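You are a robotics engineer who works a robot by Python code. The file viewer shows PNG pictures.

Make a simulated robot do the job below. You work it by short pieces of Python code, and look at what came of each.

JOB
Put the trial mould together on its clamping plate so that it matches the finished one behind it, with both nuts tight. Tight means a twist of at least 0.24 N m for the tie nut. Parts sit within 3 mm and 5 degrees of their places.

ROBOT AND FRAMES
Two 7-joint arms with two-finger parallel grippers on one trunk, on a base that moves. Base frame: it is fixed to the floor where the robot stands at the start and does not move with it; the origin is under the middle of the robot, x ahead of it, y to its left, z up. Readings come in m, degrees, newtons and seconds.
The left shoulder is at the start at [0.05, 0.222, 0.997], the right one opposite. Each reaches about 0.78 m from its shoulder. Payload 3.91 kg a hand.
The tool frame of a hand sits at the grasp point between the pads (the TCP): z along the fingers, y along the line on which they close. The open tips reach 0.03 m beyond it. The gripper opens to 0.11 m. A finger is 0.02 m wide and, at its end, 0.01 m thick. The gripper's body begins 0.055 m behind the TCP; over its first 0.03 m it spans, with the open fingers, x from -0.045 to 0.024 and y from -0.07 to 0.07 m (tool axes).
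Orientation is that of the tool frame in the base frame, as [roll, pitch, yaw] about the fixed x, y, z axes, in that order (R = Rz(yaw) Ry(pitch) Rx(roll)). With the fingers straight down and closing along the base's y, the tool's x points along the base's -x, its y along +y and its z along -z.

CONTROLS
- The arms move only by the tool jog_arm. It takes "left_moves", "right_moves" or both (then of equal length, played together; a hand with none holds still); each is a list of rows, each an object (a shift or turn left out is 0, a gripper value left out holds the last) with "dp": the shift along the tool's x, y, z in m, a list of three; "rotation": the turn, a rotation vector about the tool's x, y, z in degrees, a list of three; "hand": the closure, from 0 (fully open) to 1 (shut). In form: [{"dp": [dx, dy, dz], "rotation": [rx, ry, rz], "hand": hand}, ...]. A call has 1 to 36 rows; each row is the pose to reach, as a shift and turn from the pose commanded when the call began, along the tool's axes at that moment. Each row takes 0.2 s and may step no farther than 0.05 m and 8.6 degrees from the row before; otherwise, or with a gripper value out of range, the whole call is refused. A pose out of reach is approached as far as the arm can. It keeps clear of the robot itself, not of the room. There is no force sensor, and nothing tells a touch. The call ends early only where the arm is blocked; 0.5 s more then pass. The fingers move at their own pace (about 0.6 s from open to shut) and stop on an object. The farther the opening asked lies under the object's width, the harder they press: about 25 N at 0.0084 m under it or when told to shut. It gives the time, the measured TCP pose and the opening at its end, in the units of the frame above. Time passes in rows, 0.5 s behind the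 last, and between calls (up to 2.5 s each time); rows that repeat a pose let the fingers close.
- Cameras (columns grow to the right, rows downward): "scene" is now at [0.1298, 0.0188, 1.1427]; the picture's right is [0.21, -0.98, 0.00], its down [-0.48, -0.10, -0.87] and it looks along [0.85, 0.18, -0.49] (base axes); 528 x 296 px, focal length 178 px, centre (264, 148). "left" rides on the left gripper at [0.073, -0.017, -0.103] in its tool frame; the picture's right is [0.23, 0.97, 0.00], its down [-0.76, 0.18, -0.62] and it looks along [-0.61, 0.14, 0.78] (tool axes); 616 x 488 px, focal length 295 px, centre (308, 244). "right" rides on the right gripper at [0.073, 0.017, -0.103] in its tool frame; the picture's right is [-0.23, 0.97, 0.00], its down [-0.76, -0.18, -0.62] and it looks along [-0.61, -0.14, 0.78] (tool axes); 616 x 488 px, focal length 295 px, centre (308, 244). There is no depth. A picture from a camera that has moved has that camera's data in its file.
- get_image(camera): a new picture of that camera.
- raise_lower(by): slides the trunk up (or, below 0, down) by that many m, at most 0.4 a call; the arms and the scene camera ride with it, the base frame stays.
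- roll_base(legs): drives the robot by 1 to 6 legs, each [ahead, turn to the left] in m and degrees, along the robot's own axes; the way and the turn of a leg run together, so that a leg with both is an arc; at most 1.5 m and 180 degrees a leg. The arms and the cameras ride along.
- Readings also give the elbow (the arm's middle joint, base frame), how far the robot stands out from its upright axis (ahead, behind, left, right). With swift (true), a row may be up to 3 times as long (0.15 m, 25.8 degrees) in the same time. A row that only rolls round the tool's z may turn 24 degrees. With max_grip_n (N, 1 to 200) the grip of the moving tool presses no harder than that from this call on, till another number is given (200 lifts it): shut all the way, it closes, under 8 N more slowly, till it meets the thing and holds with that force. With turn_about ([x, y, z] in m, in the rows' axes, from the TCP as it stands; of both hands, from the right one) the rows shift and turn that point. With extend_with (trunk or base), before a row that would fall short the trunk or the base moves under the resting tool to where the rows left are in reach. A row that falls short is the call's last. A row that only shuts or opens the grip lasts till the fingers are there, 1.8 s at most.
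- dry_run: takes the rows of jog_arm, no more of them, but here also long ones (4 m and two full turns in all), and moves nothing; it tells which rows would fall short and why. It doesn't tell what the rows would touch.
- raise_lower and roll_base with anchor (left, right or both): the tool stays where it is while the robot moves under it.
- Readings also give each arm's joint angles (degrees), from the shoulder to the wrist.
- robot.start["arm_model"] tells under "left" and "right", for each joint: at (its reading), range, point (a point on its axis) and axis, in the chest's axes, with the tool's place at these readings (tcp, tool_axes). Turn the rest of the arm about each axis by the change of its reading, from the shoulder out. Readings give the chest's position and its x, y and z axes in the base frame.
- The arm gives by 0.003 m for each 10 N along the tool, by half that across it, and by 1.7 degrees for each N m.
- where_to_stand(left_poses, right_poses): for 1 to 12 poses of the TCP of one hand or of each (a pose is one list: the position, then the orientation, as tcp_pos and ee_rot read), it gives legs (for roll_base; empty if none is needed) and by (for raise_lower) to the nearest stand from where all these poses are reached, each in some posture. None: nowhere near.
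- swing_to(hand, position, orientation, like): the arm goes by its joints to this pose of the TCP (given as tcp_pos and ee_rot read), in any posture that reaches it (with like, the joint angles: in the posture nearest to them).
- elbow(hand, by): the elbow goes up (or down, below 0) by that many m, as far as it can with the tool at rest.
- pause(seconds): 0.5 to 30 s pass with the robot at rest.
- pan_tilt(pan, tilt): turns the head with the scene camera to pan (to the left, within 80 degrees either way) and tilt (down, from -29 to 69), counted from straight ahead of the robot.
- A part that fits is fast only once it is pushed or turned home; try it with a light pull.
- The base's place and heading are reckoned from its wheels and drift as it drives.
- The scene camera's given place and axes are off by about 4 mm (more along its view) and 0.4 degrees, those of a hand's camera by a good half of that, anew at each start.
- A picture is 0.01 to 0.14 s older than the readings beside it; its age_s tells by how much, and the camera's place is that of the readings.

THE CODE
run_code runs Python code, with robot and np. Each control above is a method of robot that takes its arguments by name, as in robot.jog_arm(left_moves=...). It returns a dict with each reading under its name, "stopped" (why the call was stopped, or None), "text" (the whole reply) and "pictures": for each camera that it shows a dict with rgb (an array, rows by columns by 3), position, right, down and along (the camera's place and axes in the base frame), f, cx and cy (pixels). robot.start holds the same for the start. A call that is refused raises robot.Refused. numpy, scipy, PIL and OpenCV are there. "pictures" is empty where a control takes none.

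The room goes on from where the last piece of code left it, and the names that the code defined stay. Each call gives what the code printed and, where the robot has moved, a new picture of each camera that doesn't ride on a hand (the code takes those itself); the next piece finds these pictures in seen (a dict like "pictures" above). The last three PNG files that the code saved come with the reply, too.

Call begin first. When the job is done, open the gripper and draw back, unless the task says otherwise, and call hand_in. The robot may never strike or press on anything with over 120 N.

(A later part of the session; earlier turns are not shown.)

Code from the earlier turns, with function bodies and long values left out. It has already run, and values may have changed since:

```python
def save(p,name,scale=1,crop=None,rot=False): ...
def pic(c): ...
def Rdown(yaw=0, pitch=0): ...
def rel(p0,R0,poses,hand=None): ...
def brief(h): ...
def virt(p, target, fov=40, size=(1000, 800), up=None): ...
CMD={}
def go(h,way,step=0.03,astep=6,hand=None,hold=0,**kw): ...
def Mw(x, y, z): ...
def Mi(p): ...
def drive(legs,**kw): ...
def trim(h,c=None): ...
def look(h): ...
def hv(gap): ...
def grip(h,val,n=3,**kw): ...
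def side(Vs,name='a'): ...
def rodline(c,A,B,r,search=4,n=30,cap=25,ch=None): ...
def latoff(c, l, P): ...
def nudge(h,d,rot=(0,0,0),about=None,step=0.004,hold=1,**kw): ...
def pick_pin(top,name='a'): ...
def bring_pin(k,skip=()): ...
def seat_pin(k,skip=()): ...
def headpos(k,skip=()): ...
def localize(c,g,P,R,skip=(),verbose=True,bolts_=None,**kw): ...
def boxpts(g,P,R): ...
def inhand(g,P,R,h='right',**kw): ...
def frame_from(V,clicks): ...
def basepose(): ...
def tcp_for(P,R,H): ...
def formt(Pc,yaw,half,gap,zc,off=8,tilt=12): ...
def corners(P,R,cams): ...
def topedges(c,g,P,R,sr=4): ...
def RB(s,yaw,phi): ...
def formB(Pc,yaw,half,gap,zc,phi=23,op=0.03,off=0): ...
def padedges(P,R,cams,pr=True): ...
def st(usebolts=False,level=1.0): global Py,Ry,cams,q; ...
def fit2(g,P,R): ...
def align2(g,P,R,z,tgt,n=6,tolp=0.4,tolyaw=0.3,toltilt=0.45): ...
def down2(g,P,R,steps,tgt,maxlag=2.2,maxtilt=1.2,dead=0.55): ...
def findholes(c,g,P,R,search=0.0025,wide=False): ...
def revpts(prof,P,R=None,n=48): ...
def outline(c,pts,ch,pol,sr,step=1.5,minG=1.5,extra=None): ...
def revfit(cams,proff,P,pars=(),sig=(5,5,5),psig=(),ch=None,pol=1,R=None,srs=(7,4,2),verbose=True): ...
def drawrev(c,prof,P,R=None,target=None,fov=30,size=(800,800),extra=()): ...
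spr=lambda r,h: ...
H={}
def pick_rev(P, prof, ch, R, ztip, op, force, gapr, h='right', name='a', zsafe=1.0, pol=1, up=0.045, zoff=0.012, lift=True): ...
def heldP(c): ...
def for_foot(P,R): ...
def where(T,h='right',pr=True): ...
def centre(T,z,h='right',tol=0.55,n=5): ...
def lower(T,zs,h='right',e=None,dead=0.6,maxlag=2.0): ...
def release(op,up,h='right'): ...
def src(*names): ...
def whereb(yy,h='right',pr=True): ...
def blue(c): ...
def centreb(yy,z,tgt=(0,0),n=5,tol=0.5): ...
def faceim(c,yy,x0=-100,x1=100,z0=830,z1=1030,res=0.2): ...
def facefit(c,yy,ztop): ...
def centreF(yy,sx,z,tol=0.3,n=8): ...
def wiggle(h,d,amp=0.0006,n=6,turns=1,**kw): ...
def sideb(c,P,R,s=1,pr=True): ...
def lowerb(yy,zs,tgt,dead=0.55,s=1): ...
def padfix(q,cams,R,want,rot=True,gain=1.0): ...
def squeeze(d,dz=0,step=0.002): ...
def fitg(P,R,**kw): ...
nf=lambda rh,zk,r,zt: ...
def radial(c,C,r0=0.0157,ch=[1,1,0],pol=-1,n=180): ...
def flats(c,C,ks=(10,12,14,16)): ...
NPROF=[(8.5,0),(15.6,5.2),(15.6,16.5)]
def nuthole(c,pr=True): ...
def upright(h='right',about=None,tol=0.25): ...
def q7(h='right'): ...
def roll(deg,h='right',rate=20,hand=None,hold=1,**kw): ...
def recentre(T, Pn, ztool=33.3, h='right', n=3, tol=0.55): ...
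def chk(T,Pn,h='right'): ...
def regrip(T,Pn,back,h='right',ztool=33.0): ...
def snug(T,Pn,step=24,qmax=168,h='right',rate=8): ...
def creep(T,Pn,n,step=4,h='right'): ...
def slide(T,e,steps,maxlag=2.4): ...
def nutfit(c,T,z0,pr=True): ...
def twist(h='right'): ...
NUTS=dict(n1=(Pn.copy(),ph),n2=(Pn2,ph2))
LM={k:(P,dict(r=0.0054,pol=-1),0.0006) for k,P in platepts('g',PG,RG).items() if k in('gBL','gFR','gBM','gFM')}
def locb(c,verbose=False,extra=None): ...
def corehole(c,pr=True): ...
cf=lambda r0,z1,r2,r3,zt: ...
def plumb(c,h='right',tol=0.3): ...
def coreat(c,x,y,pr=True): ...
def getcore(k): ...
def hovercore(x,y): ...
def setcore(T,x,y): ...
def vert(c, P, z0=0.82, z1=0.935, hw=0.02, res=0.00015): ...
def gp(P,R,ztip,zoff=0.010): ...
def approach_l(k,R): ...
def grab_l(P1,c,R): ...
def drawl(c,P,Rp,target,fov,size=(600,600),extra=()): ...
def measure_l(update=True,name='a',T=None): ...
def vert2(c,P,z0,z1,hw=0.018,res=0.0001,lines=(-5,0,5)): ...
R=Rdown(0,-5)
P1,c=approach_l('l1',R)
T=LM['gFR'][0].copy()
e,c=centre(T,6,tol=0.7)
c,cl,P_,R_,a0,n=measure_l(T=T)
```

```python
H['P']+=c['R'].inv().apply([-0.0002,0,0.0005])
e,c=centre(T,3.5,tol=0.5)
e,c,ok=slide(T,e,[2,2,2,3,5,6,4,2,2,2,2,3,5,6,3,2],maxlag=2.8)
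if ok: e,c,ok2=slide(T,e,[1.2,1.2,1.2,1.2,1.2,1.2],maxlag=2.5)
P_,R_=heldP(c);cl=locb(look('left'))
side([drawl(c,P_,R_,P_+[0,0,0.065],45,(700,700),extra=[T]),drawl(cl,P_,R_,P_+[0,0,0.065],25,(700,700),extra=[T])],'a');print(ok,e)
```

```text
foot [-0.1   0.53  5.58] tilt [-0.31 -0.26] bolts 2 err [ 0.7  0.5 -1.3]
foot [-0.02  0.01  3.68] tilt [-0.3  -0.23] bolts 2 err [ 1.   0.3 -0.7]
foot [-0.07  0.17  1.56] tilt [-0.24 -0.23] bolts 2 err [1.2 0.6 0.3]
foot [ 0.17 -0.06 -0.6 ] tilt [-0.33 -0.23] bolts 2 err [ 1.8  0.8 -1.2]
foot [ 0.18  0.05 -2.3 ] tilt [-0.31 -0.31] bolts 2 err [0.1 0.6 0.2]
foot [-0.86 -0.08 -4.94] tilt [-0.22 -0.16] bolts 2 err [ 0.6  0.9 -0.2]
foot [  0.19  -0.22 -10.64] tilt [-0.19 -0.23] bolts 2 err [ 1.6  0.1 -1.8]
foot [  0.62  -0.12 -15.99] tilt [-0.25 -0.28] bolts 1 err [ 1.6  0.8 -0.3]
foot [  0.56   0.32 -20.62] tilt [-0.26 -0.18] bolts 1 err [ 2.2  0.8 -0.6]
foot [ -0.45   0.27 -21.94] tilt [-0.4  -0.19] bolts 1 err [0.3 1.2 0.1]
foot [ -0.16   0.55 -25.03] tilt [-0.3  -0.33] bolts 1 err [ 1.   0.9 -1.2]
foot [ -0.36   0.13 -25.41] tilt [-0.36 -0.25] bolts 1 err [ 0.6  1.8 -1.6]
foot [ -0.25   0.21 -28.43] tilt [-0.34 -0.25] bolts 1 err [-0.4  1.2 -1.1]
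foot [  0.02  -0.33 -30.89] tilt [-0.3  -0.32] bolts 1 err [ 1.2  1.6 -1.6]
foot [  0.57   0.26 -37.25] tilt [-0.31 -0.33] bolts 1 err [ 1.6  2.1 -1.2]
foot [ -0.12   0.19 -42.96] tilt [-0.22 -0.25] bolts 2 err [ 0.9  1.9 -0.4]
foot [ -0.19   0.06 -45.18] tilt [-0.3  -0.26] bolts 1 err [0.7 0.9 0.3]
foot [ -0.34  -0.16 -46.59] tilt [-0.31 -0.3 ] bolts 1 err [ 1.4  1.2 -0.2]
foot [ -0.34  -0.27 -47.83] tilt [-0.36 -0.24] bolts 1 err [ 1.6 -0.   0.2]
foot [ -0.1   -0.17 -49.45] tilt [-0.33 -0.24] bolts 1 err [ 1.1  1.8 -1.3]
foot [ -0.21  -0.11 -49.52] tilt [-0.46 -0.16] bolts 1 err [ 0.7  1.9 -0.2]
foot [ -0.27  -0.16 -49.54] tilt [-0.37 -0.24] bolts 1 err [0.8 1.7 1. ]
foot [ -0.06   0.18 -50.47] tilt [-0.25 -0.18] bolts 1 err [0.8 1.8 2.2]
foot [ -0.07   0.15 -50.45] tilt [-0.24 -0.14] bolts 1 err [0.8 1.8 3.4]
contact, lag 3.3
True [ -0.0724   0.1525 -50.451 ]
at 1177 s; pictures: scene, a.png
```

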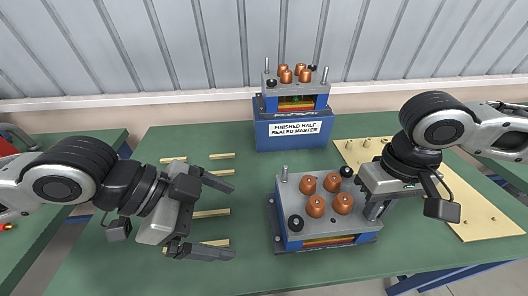

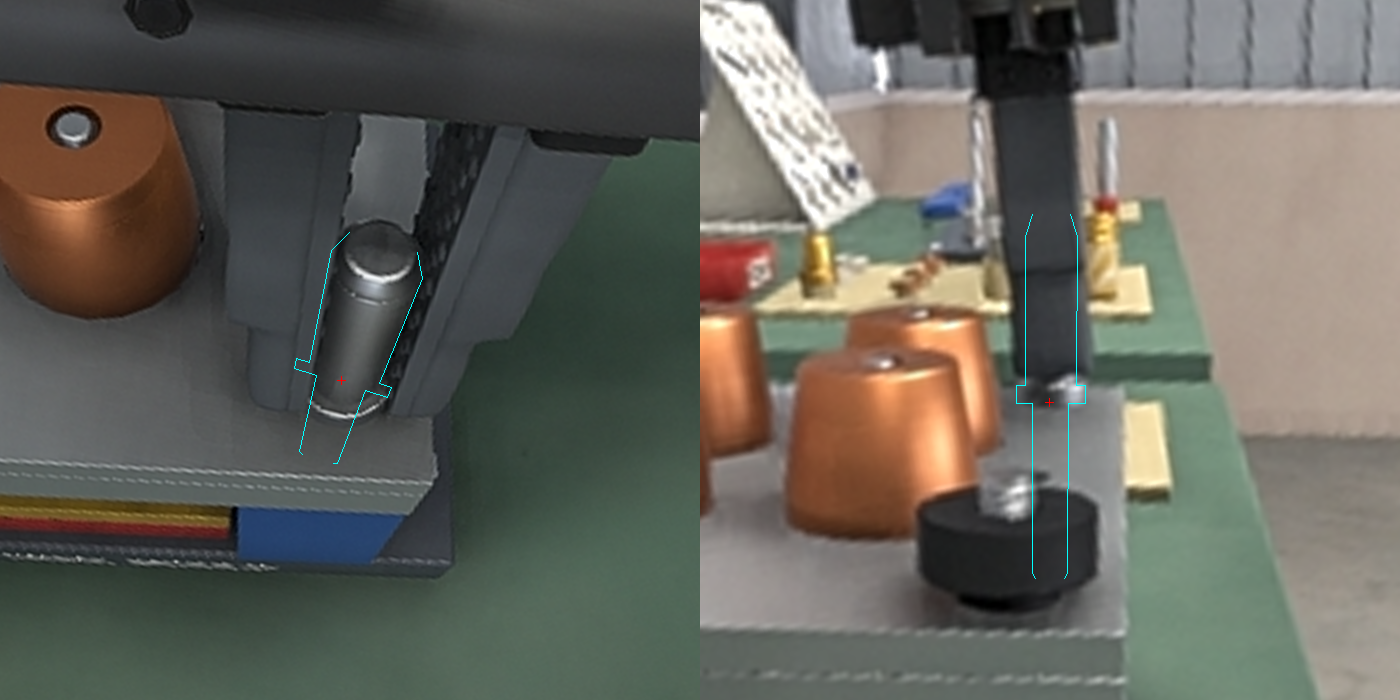

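```python
nudge('right',[0,0,0.0025],tol=0.012)
release(0.032,0.075)
LM.pop('gFR')
cl=locb(look('left'));c=locb(look('right'))
side([vert2(cl,T,0.905,0.985)],'b')
go('left',[([0.70,0.47,1.02],Rdown(-90,45))],hold=0,step=0.02)
Vs=[]
for k,(x,y),yaw in(('n2',(58,-80),0),('n1',(-58,80),0)):
    Tn=Mw(x,y,941.3)
    go('right',[([Tn[0]+0.004,Tn[1],1.02],Rdown(yaw,0))],hand=hv(0.07),hold=1)
    c=locb(look('right'));Pn,ph=nutfit(c,Tn,918.5);print(k,'before: z %.2f phase %.1f'%(NUTS[k][0][2]*1000,NUTS[k][1]))
    Vs.append(drawrev(c,NPROF,Pn,target=Pn,fov=60,size=(700,700)))
side(Vs,'a')
```

```text
right dir [-1.   -0.02  0.  ]
   nut foot z 918.29 inl 0.86 | stud off [ 1.05 -0.1 ] r 4.05 | flats 0.175 phase 7.0 n 93 | in tool [  3.5  -0.8 101.9]
n2 before: z 918.49 phase 6.0
   nut foot z 918.11 inl 0.94 | stud off [0.68 0.05] r 4.08 | flats 0.153 phase 9.1 n 96 | in tool [  3.9   0.2 101.1]
n1 before: z 918.55 phase 9.9
at 1186 s; pictures: scene, b.png, a.png
```

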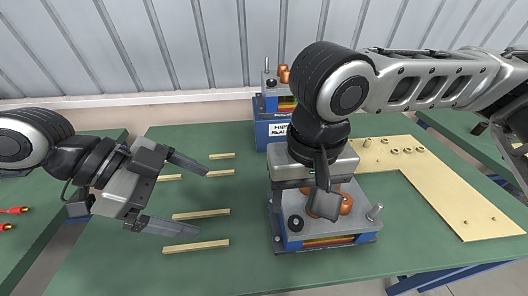

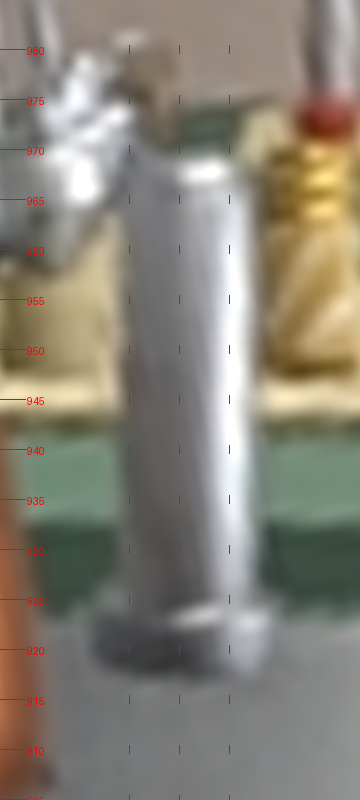

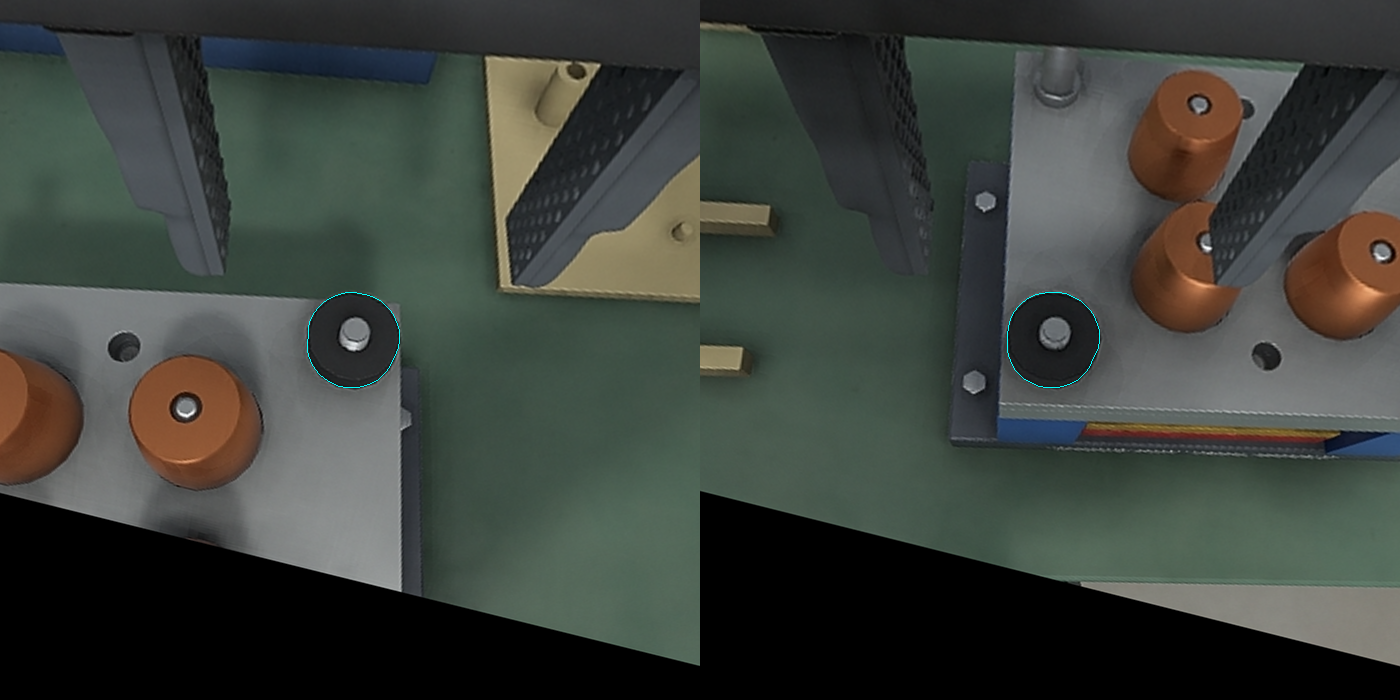

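```python
go('right',[([0.74,0.24,1.07],Rdown(0,10))],hand=0.0)
way=[(np.array([0.86,0.2,1.13]),Rdown(0,45))]
print(robot.dry_run(right_moves=rel(*CMD['right'],way))['text'])
go('right',way,hold=1);c=look('right');brief('right')
side([virt(c,[1.08,0.19,1.04],52,(1100,900))],'a')
```

```text
every row is in reach
right t 1189.6 [0.8612, 0.1999, 1.1293] [-179.8, 44.8, -179.9] gap 0.1101 q [103.6, 53.3, -79.0, 124.5, 66.3, -90.0, 71.3] el [0.6452, -0.0662, 1.1913]
at 1190 s; pictures: scene, a.png
```

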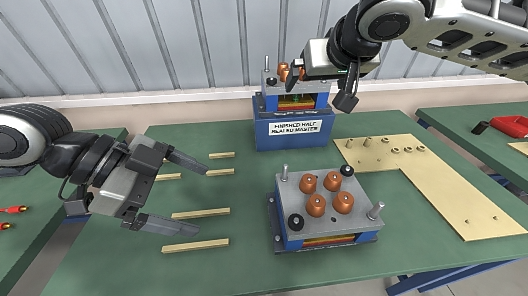

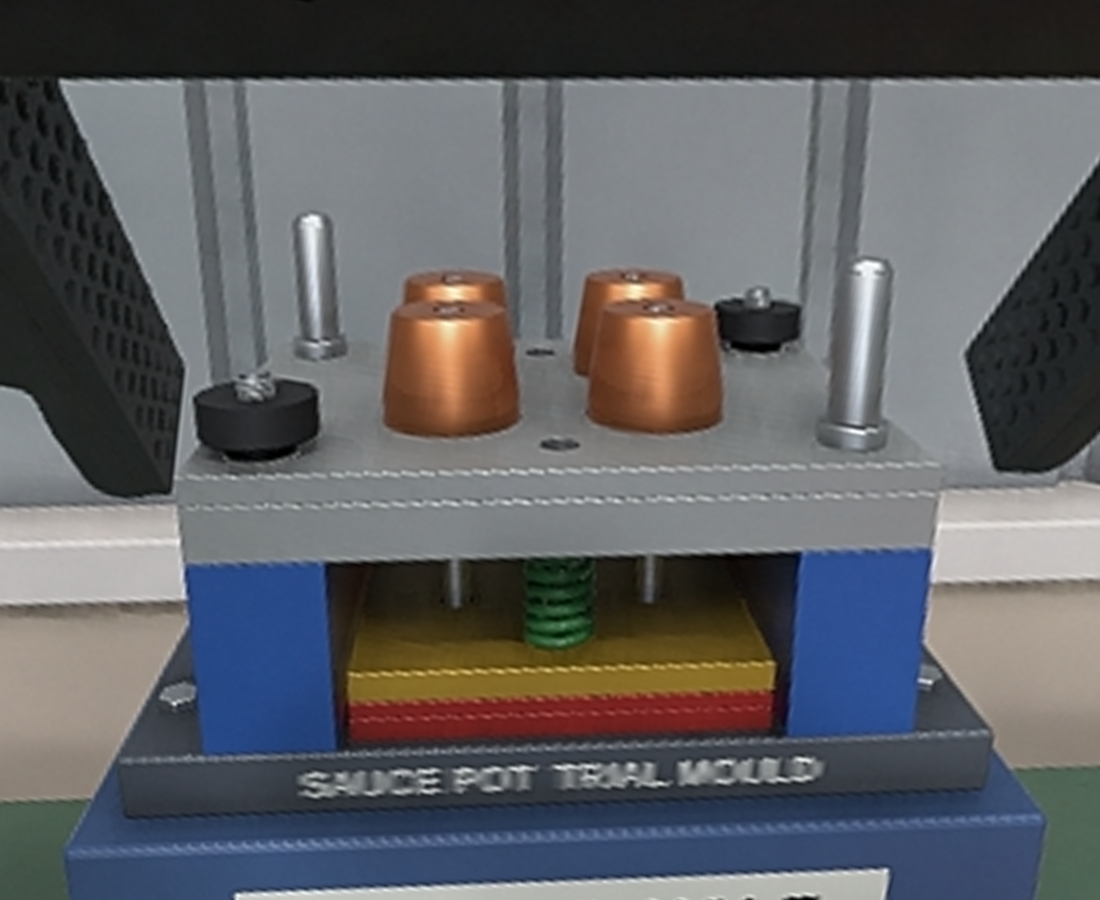

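```python
go('right',[(np.array([0.84,0.17,1.13]),Rdown(0,40))],hold=0)
go('left',[([0.72,0.52,1.08],Rdown(-70,35))],hold=0)
drive([[-0.22,0]])
brief('right');brief('left')
way=[(np.array([0.56,0.19,1.08]),Rdown(0,42)),(np.array([0.555,0.195,0.985]),Rdown(0,42))]
print(robot.dry_run(right_moves=rel(*CMD['right'],way))['text'])
```

```text
None [0.1683, 0.3648, 2.3] [0.1706, 0.364, 1.1443] [0.9992, 0.0388, 0.0003]
right t 1193.7 [0.6229, 0.1617, 1.1291] [179.7, 39.7, 179.7] gap 0.1101 q [104.0, 59.5, -76.6, 125.7, 73.9, -91.3, 66.6] el [0.4024, -0.0936, 1.189]
left t 1193.7 [0.5026, 0.5101, 1.081] [179.9, 35.1, 109.6] gap 0.11 q [87.8, 65.8, -65.4, 132.9, 107.1, -71.9, -3.5] el [0.3408, 0.8579, 1.1474]
right hand would fall short: row 2 (row 2: joint 4 at its end (1 is at the shoulder); short by 0.085 m and 0.0 degrees; the last pose is in reach with the trunk moved by -0.1 m; with extend_with the robot looks for a place from which the rows are in reach)
at 1194 s; pictures: scene
```

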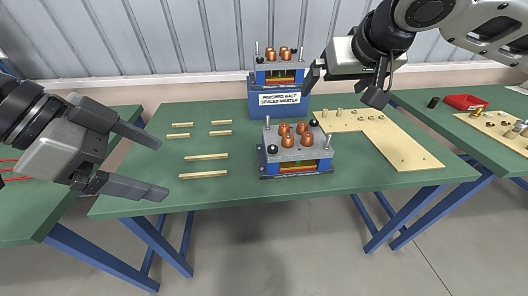

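```python
go('right',[(np.array([0.52,-0.10,1.10]),Rdown(0,25))],hold=0)
way=[(np.array([0.53,0.36,1.06]),Rdown(-25,40)),(np.array([0.545,0.19,0.99]),Rdown(0,42))]
t=robot.dry_run(left_moves=rel(*CMD['left'],way))['text'];print(t)
if t.startswith('every'):
    go('left',way,hold=1,step=0.025);c=look('left');brief('left')
    side([virt(c,[0.715,0.195,0.895],56,(1100,900))],'a')
```

```text
every row is in reach
left t 1200.2 [0.5446, 0.1909, 0.9894] [-179.9, 42.0, -179.9] gap 0.11 q [91.0, -21.5, -92.8, 88.5, 50.7, -99.3, 105.5] el [0.4859, 0.4735, 1.1457]
at 1200 s; pictures: scene, a.png
```

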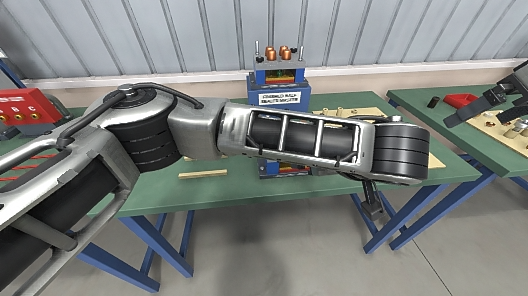

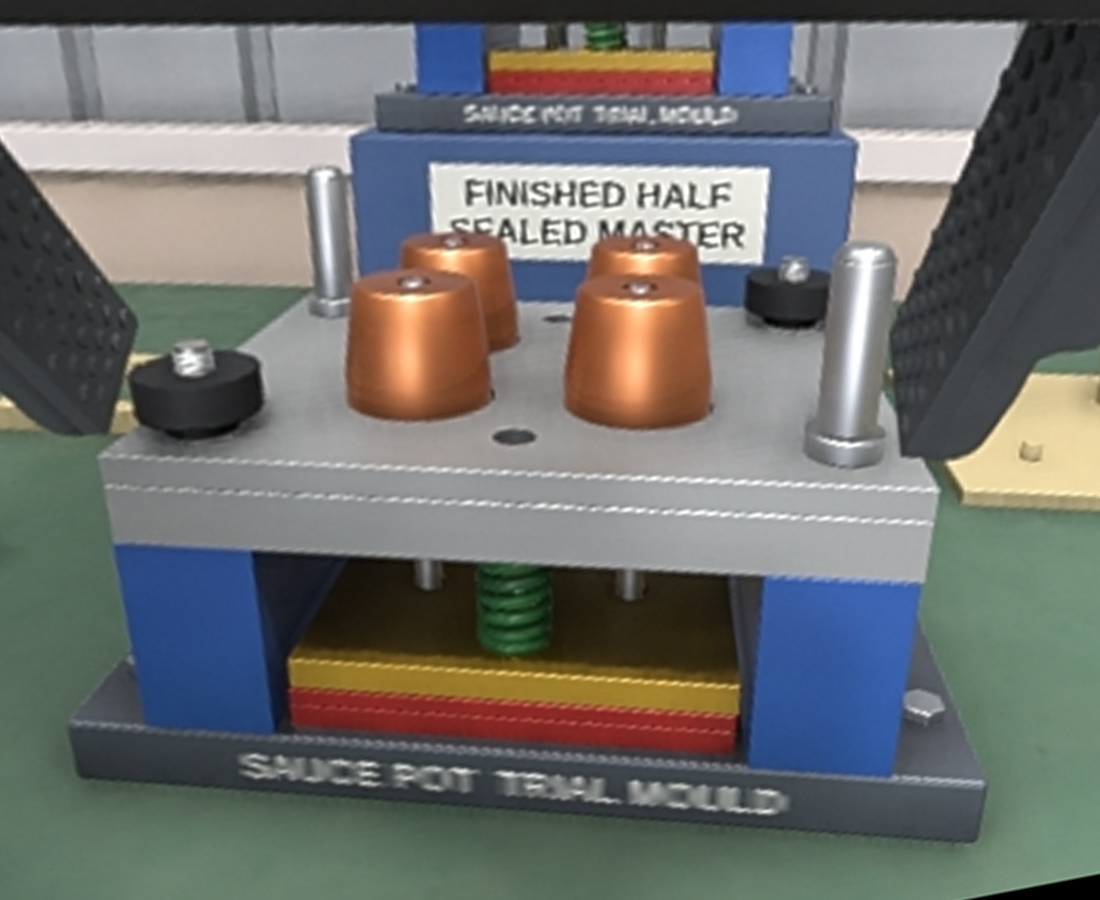

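```python
go('left',[(np.array([0.53,0.36,1.06]),Rdown(-25,40)),(np.array([0.49,0.62,1.09]),Rdown(-20,25))],hand=0.0,hold=1,step=0.03)
grip('right',0.0,n=2)
brief('left');brief('right')
sc=pic('scene');save(sc,'a',4,crop=(150,25,460,200))
```

```text
left t 1204.9 [0.4893, 0.6213, 1.0873] [179.9, 25.1, 159.9] gap 0.11 q [95.3, 79.0, -64.0, 139.5, 98.6, -90.0, 40.0] el [0.2728, 0.8804, 1.1586]
right t 1204.9 [0.5229, -0.0992, 1.0998] [-180.0, 24.8, -180.0] gap 0.1101 q [100.3, 103.4, -71.9, 115.0, 93.8, -92.4, 14.2] el [0.1893, -0.153, 1.1396]
at 1205 s; pictures: scene, a.png
```

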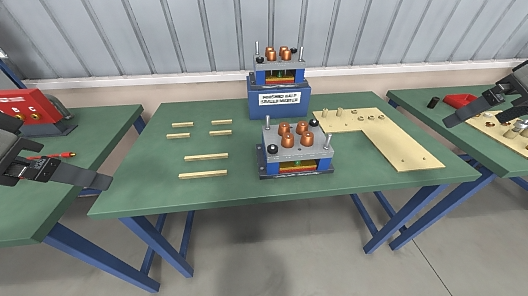

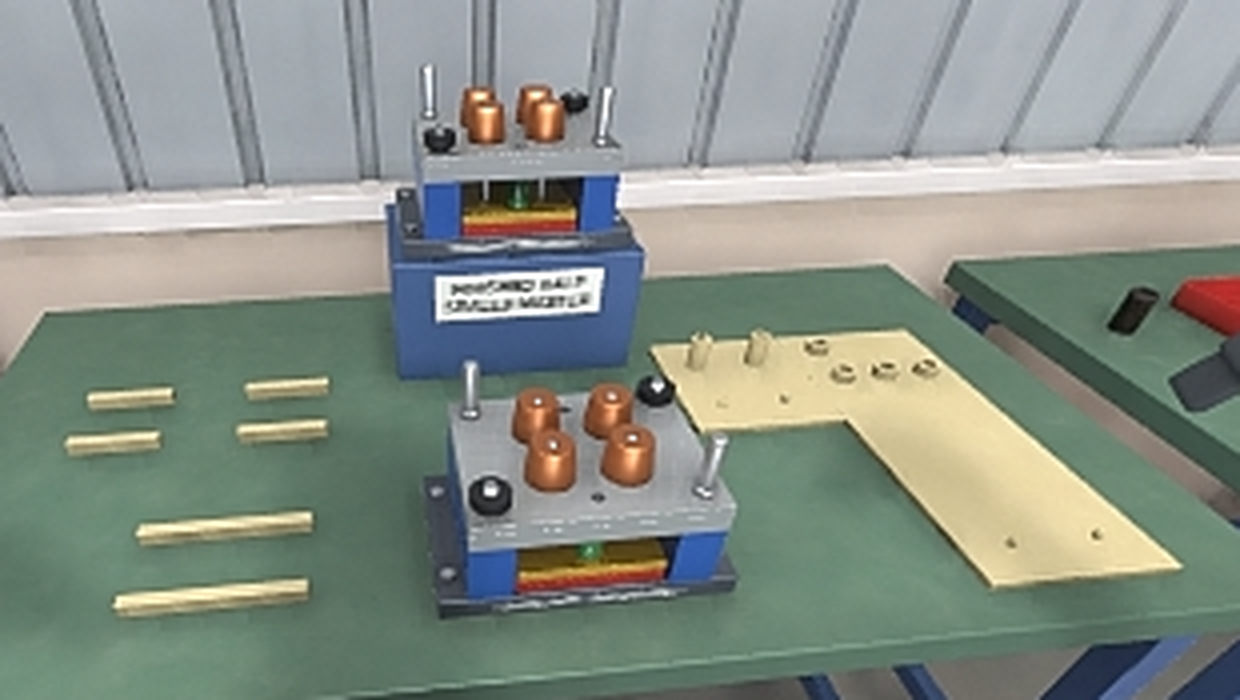

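Request:
hand_in()

```text
Handed in.
```

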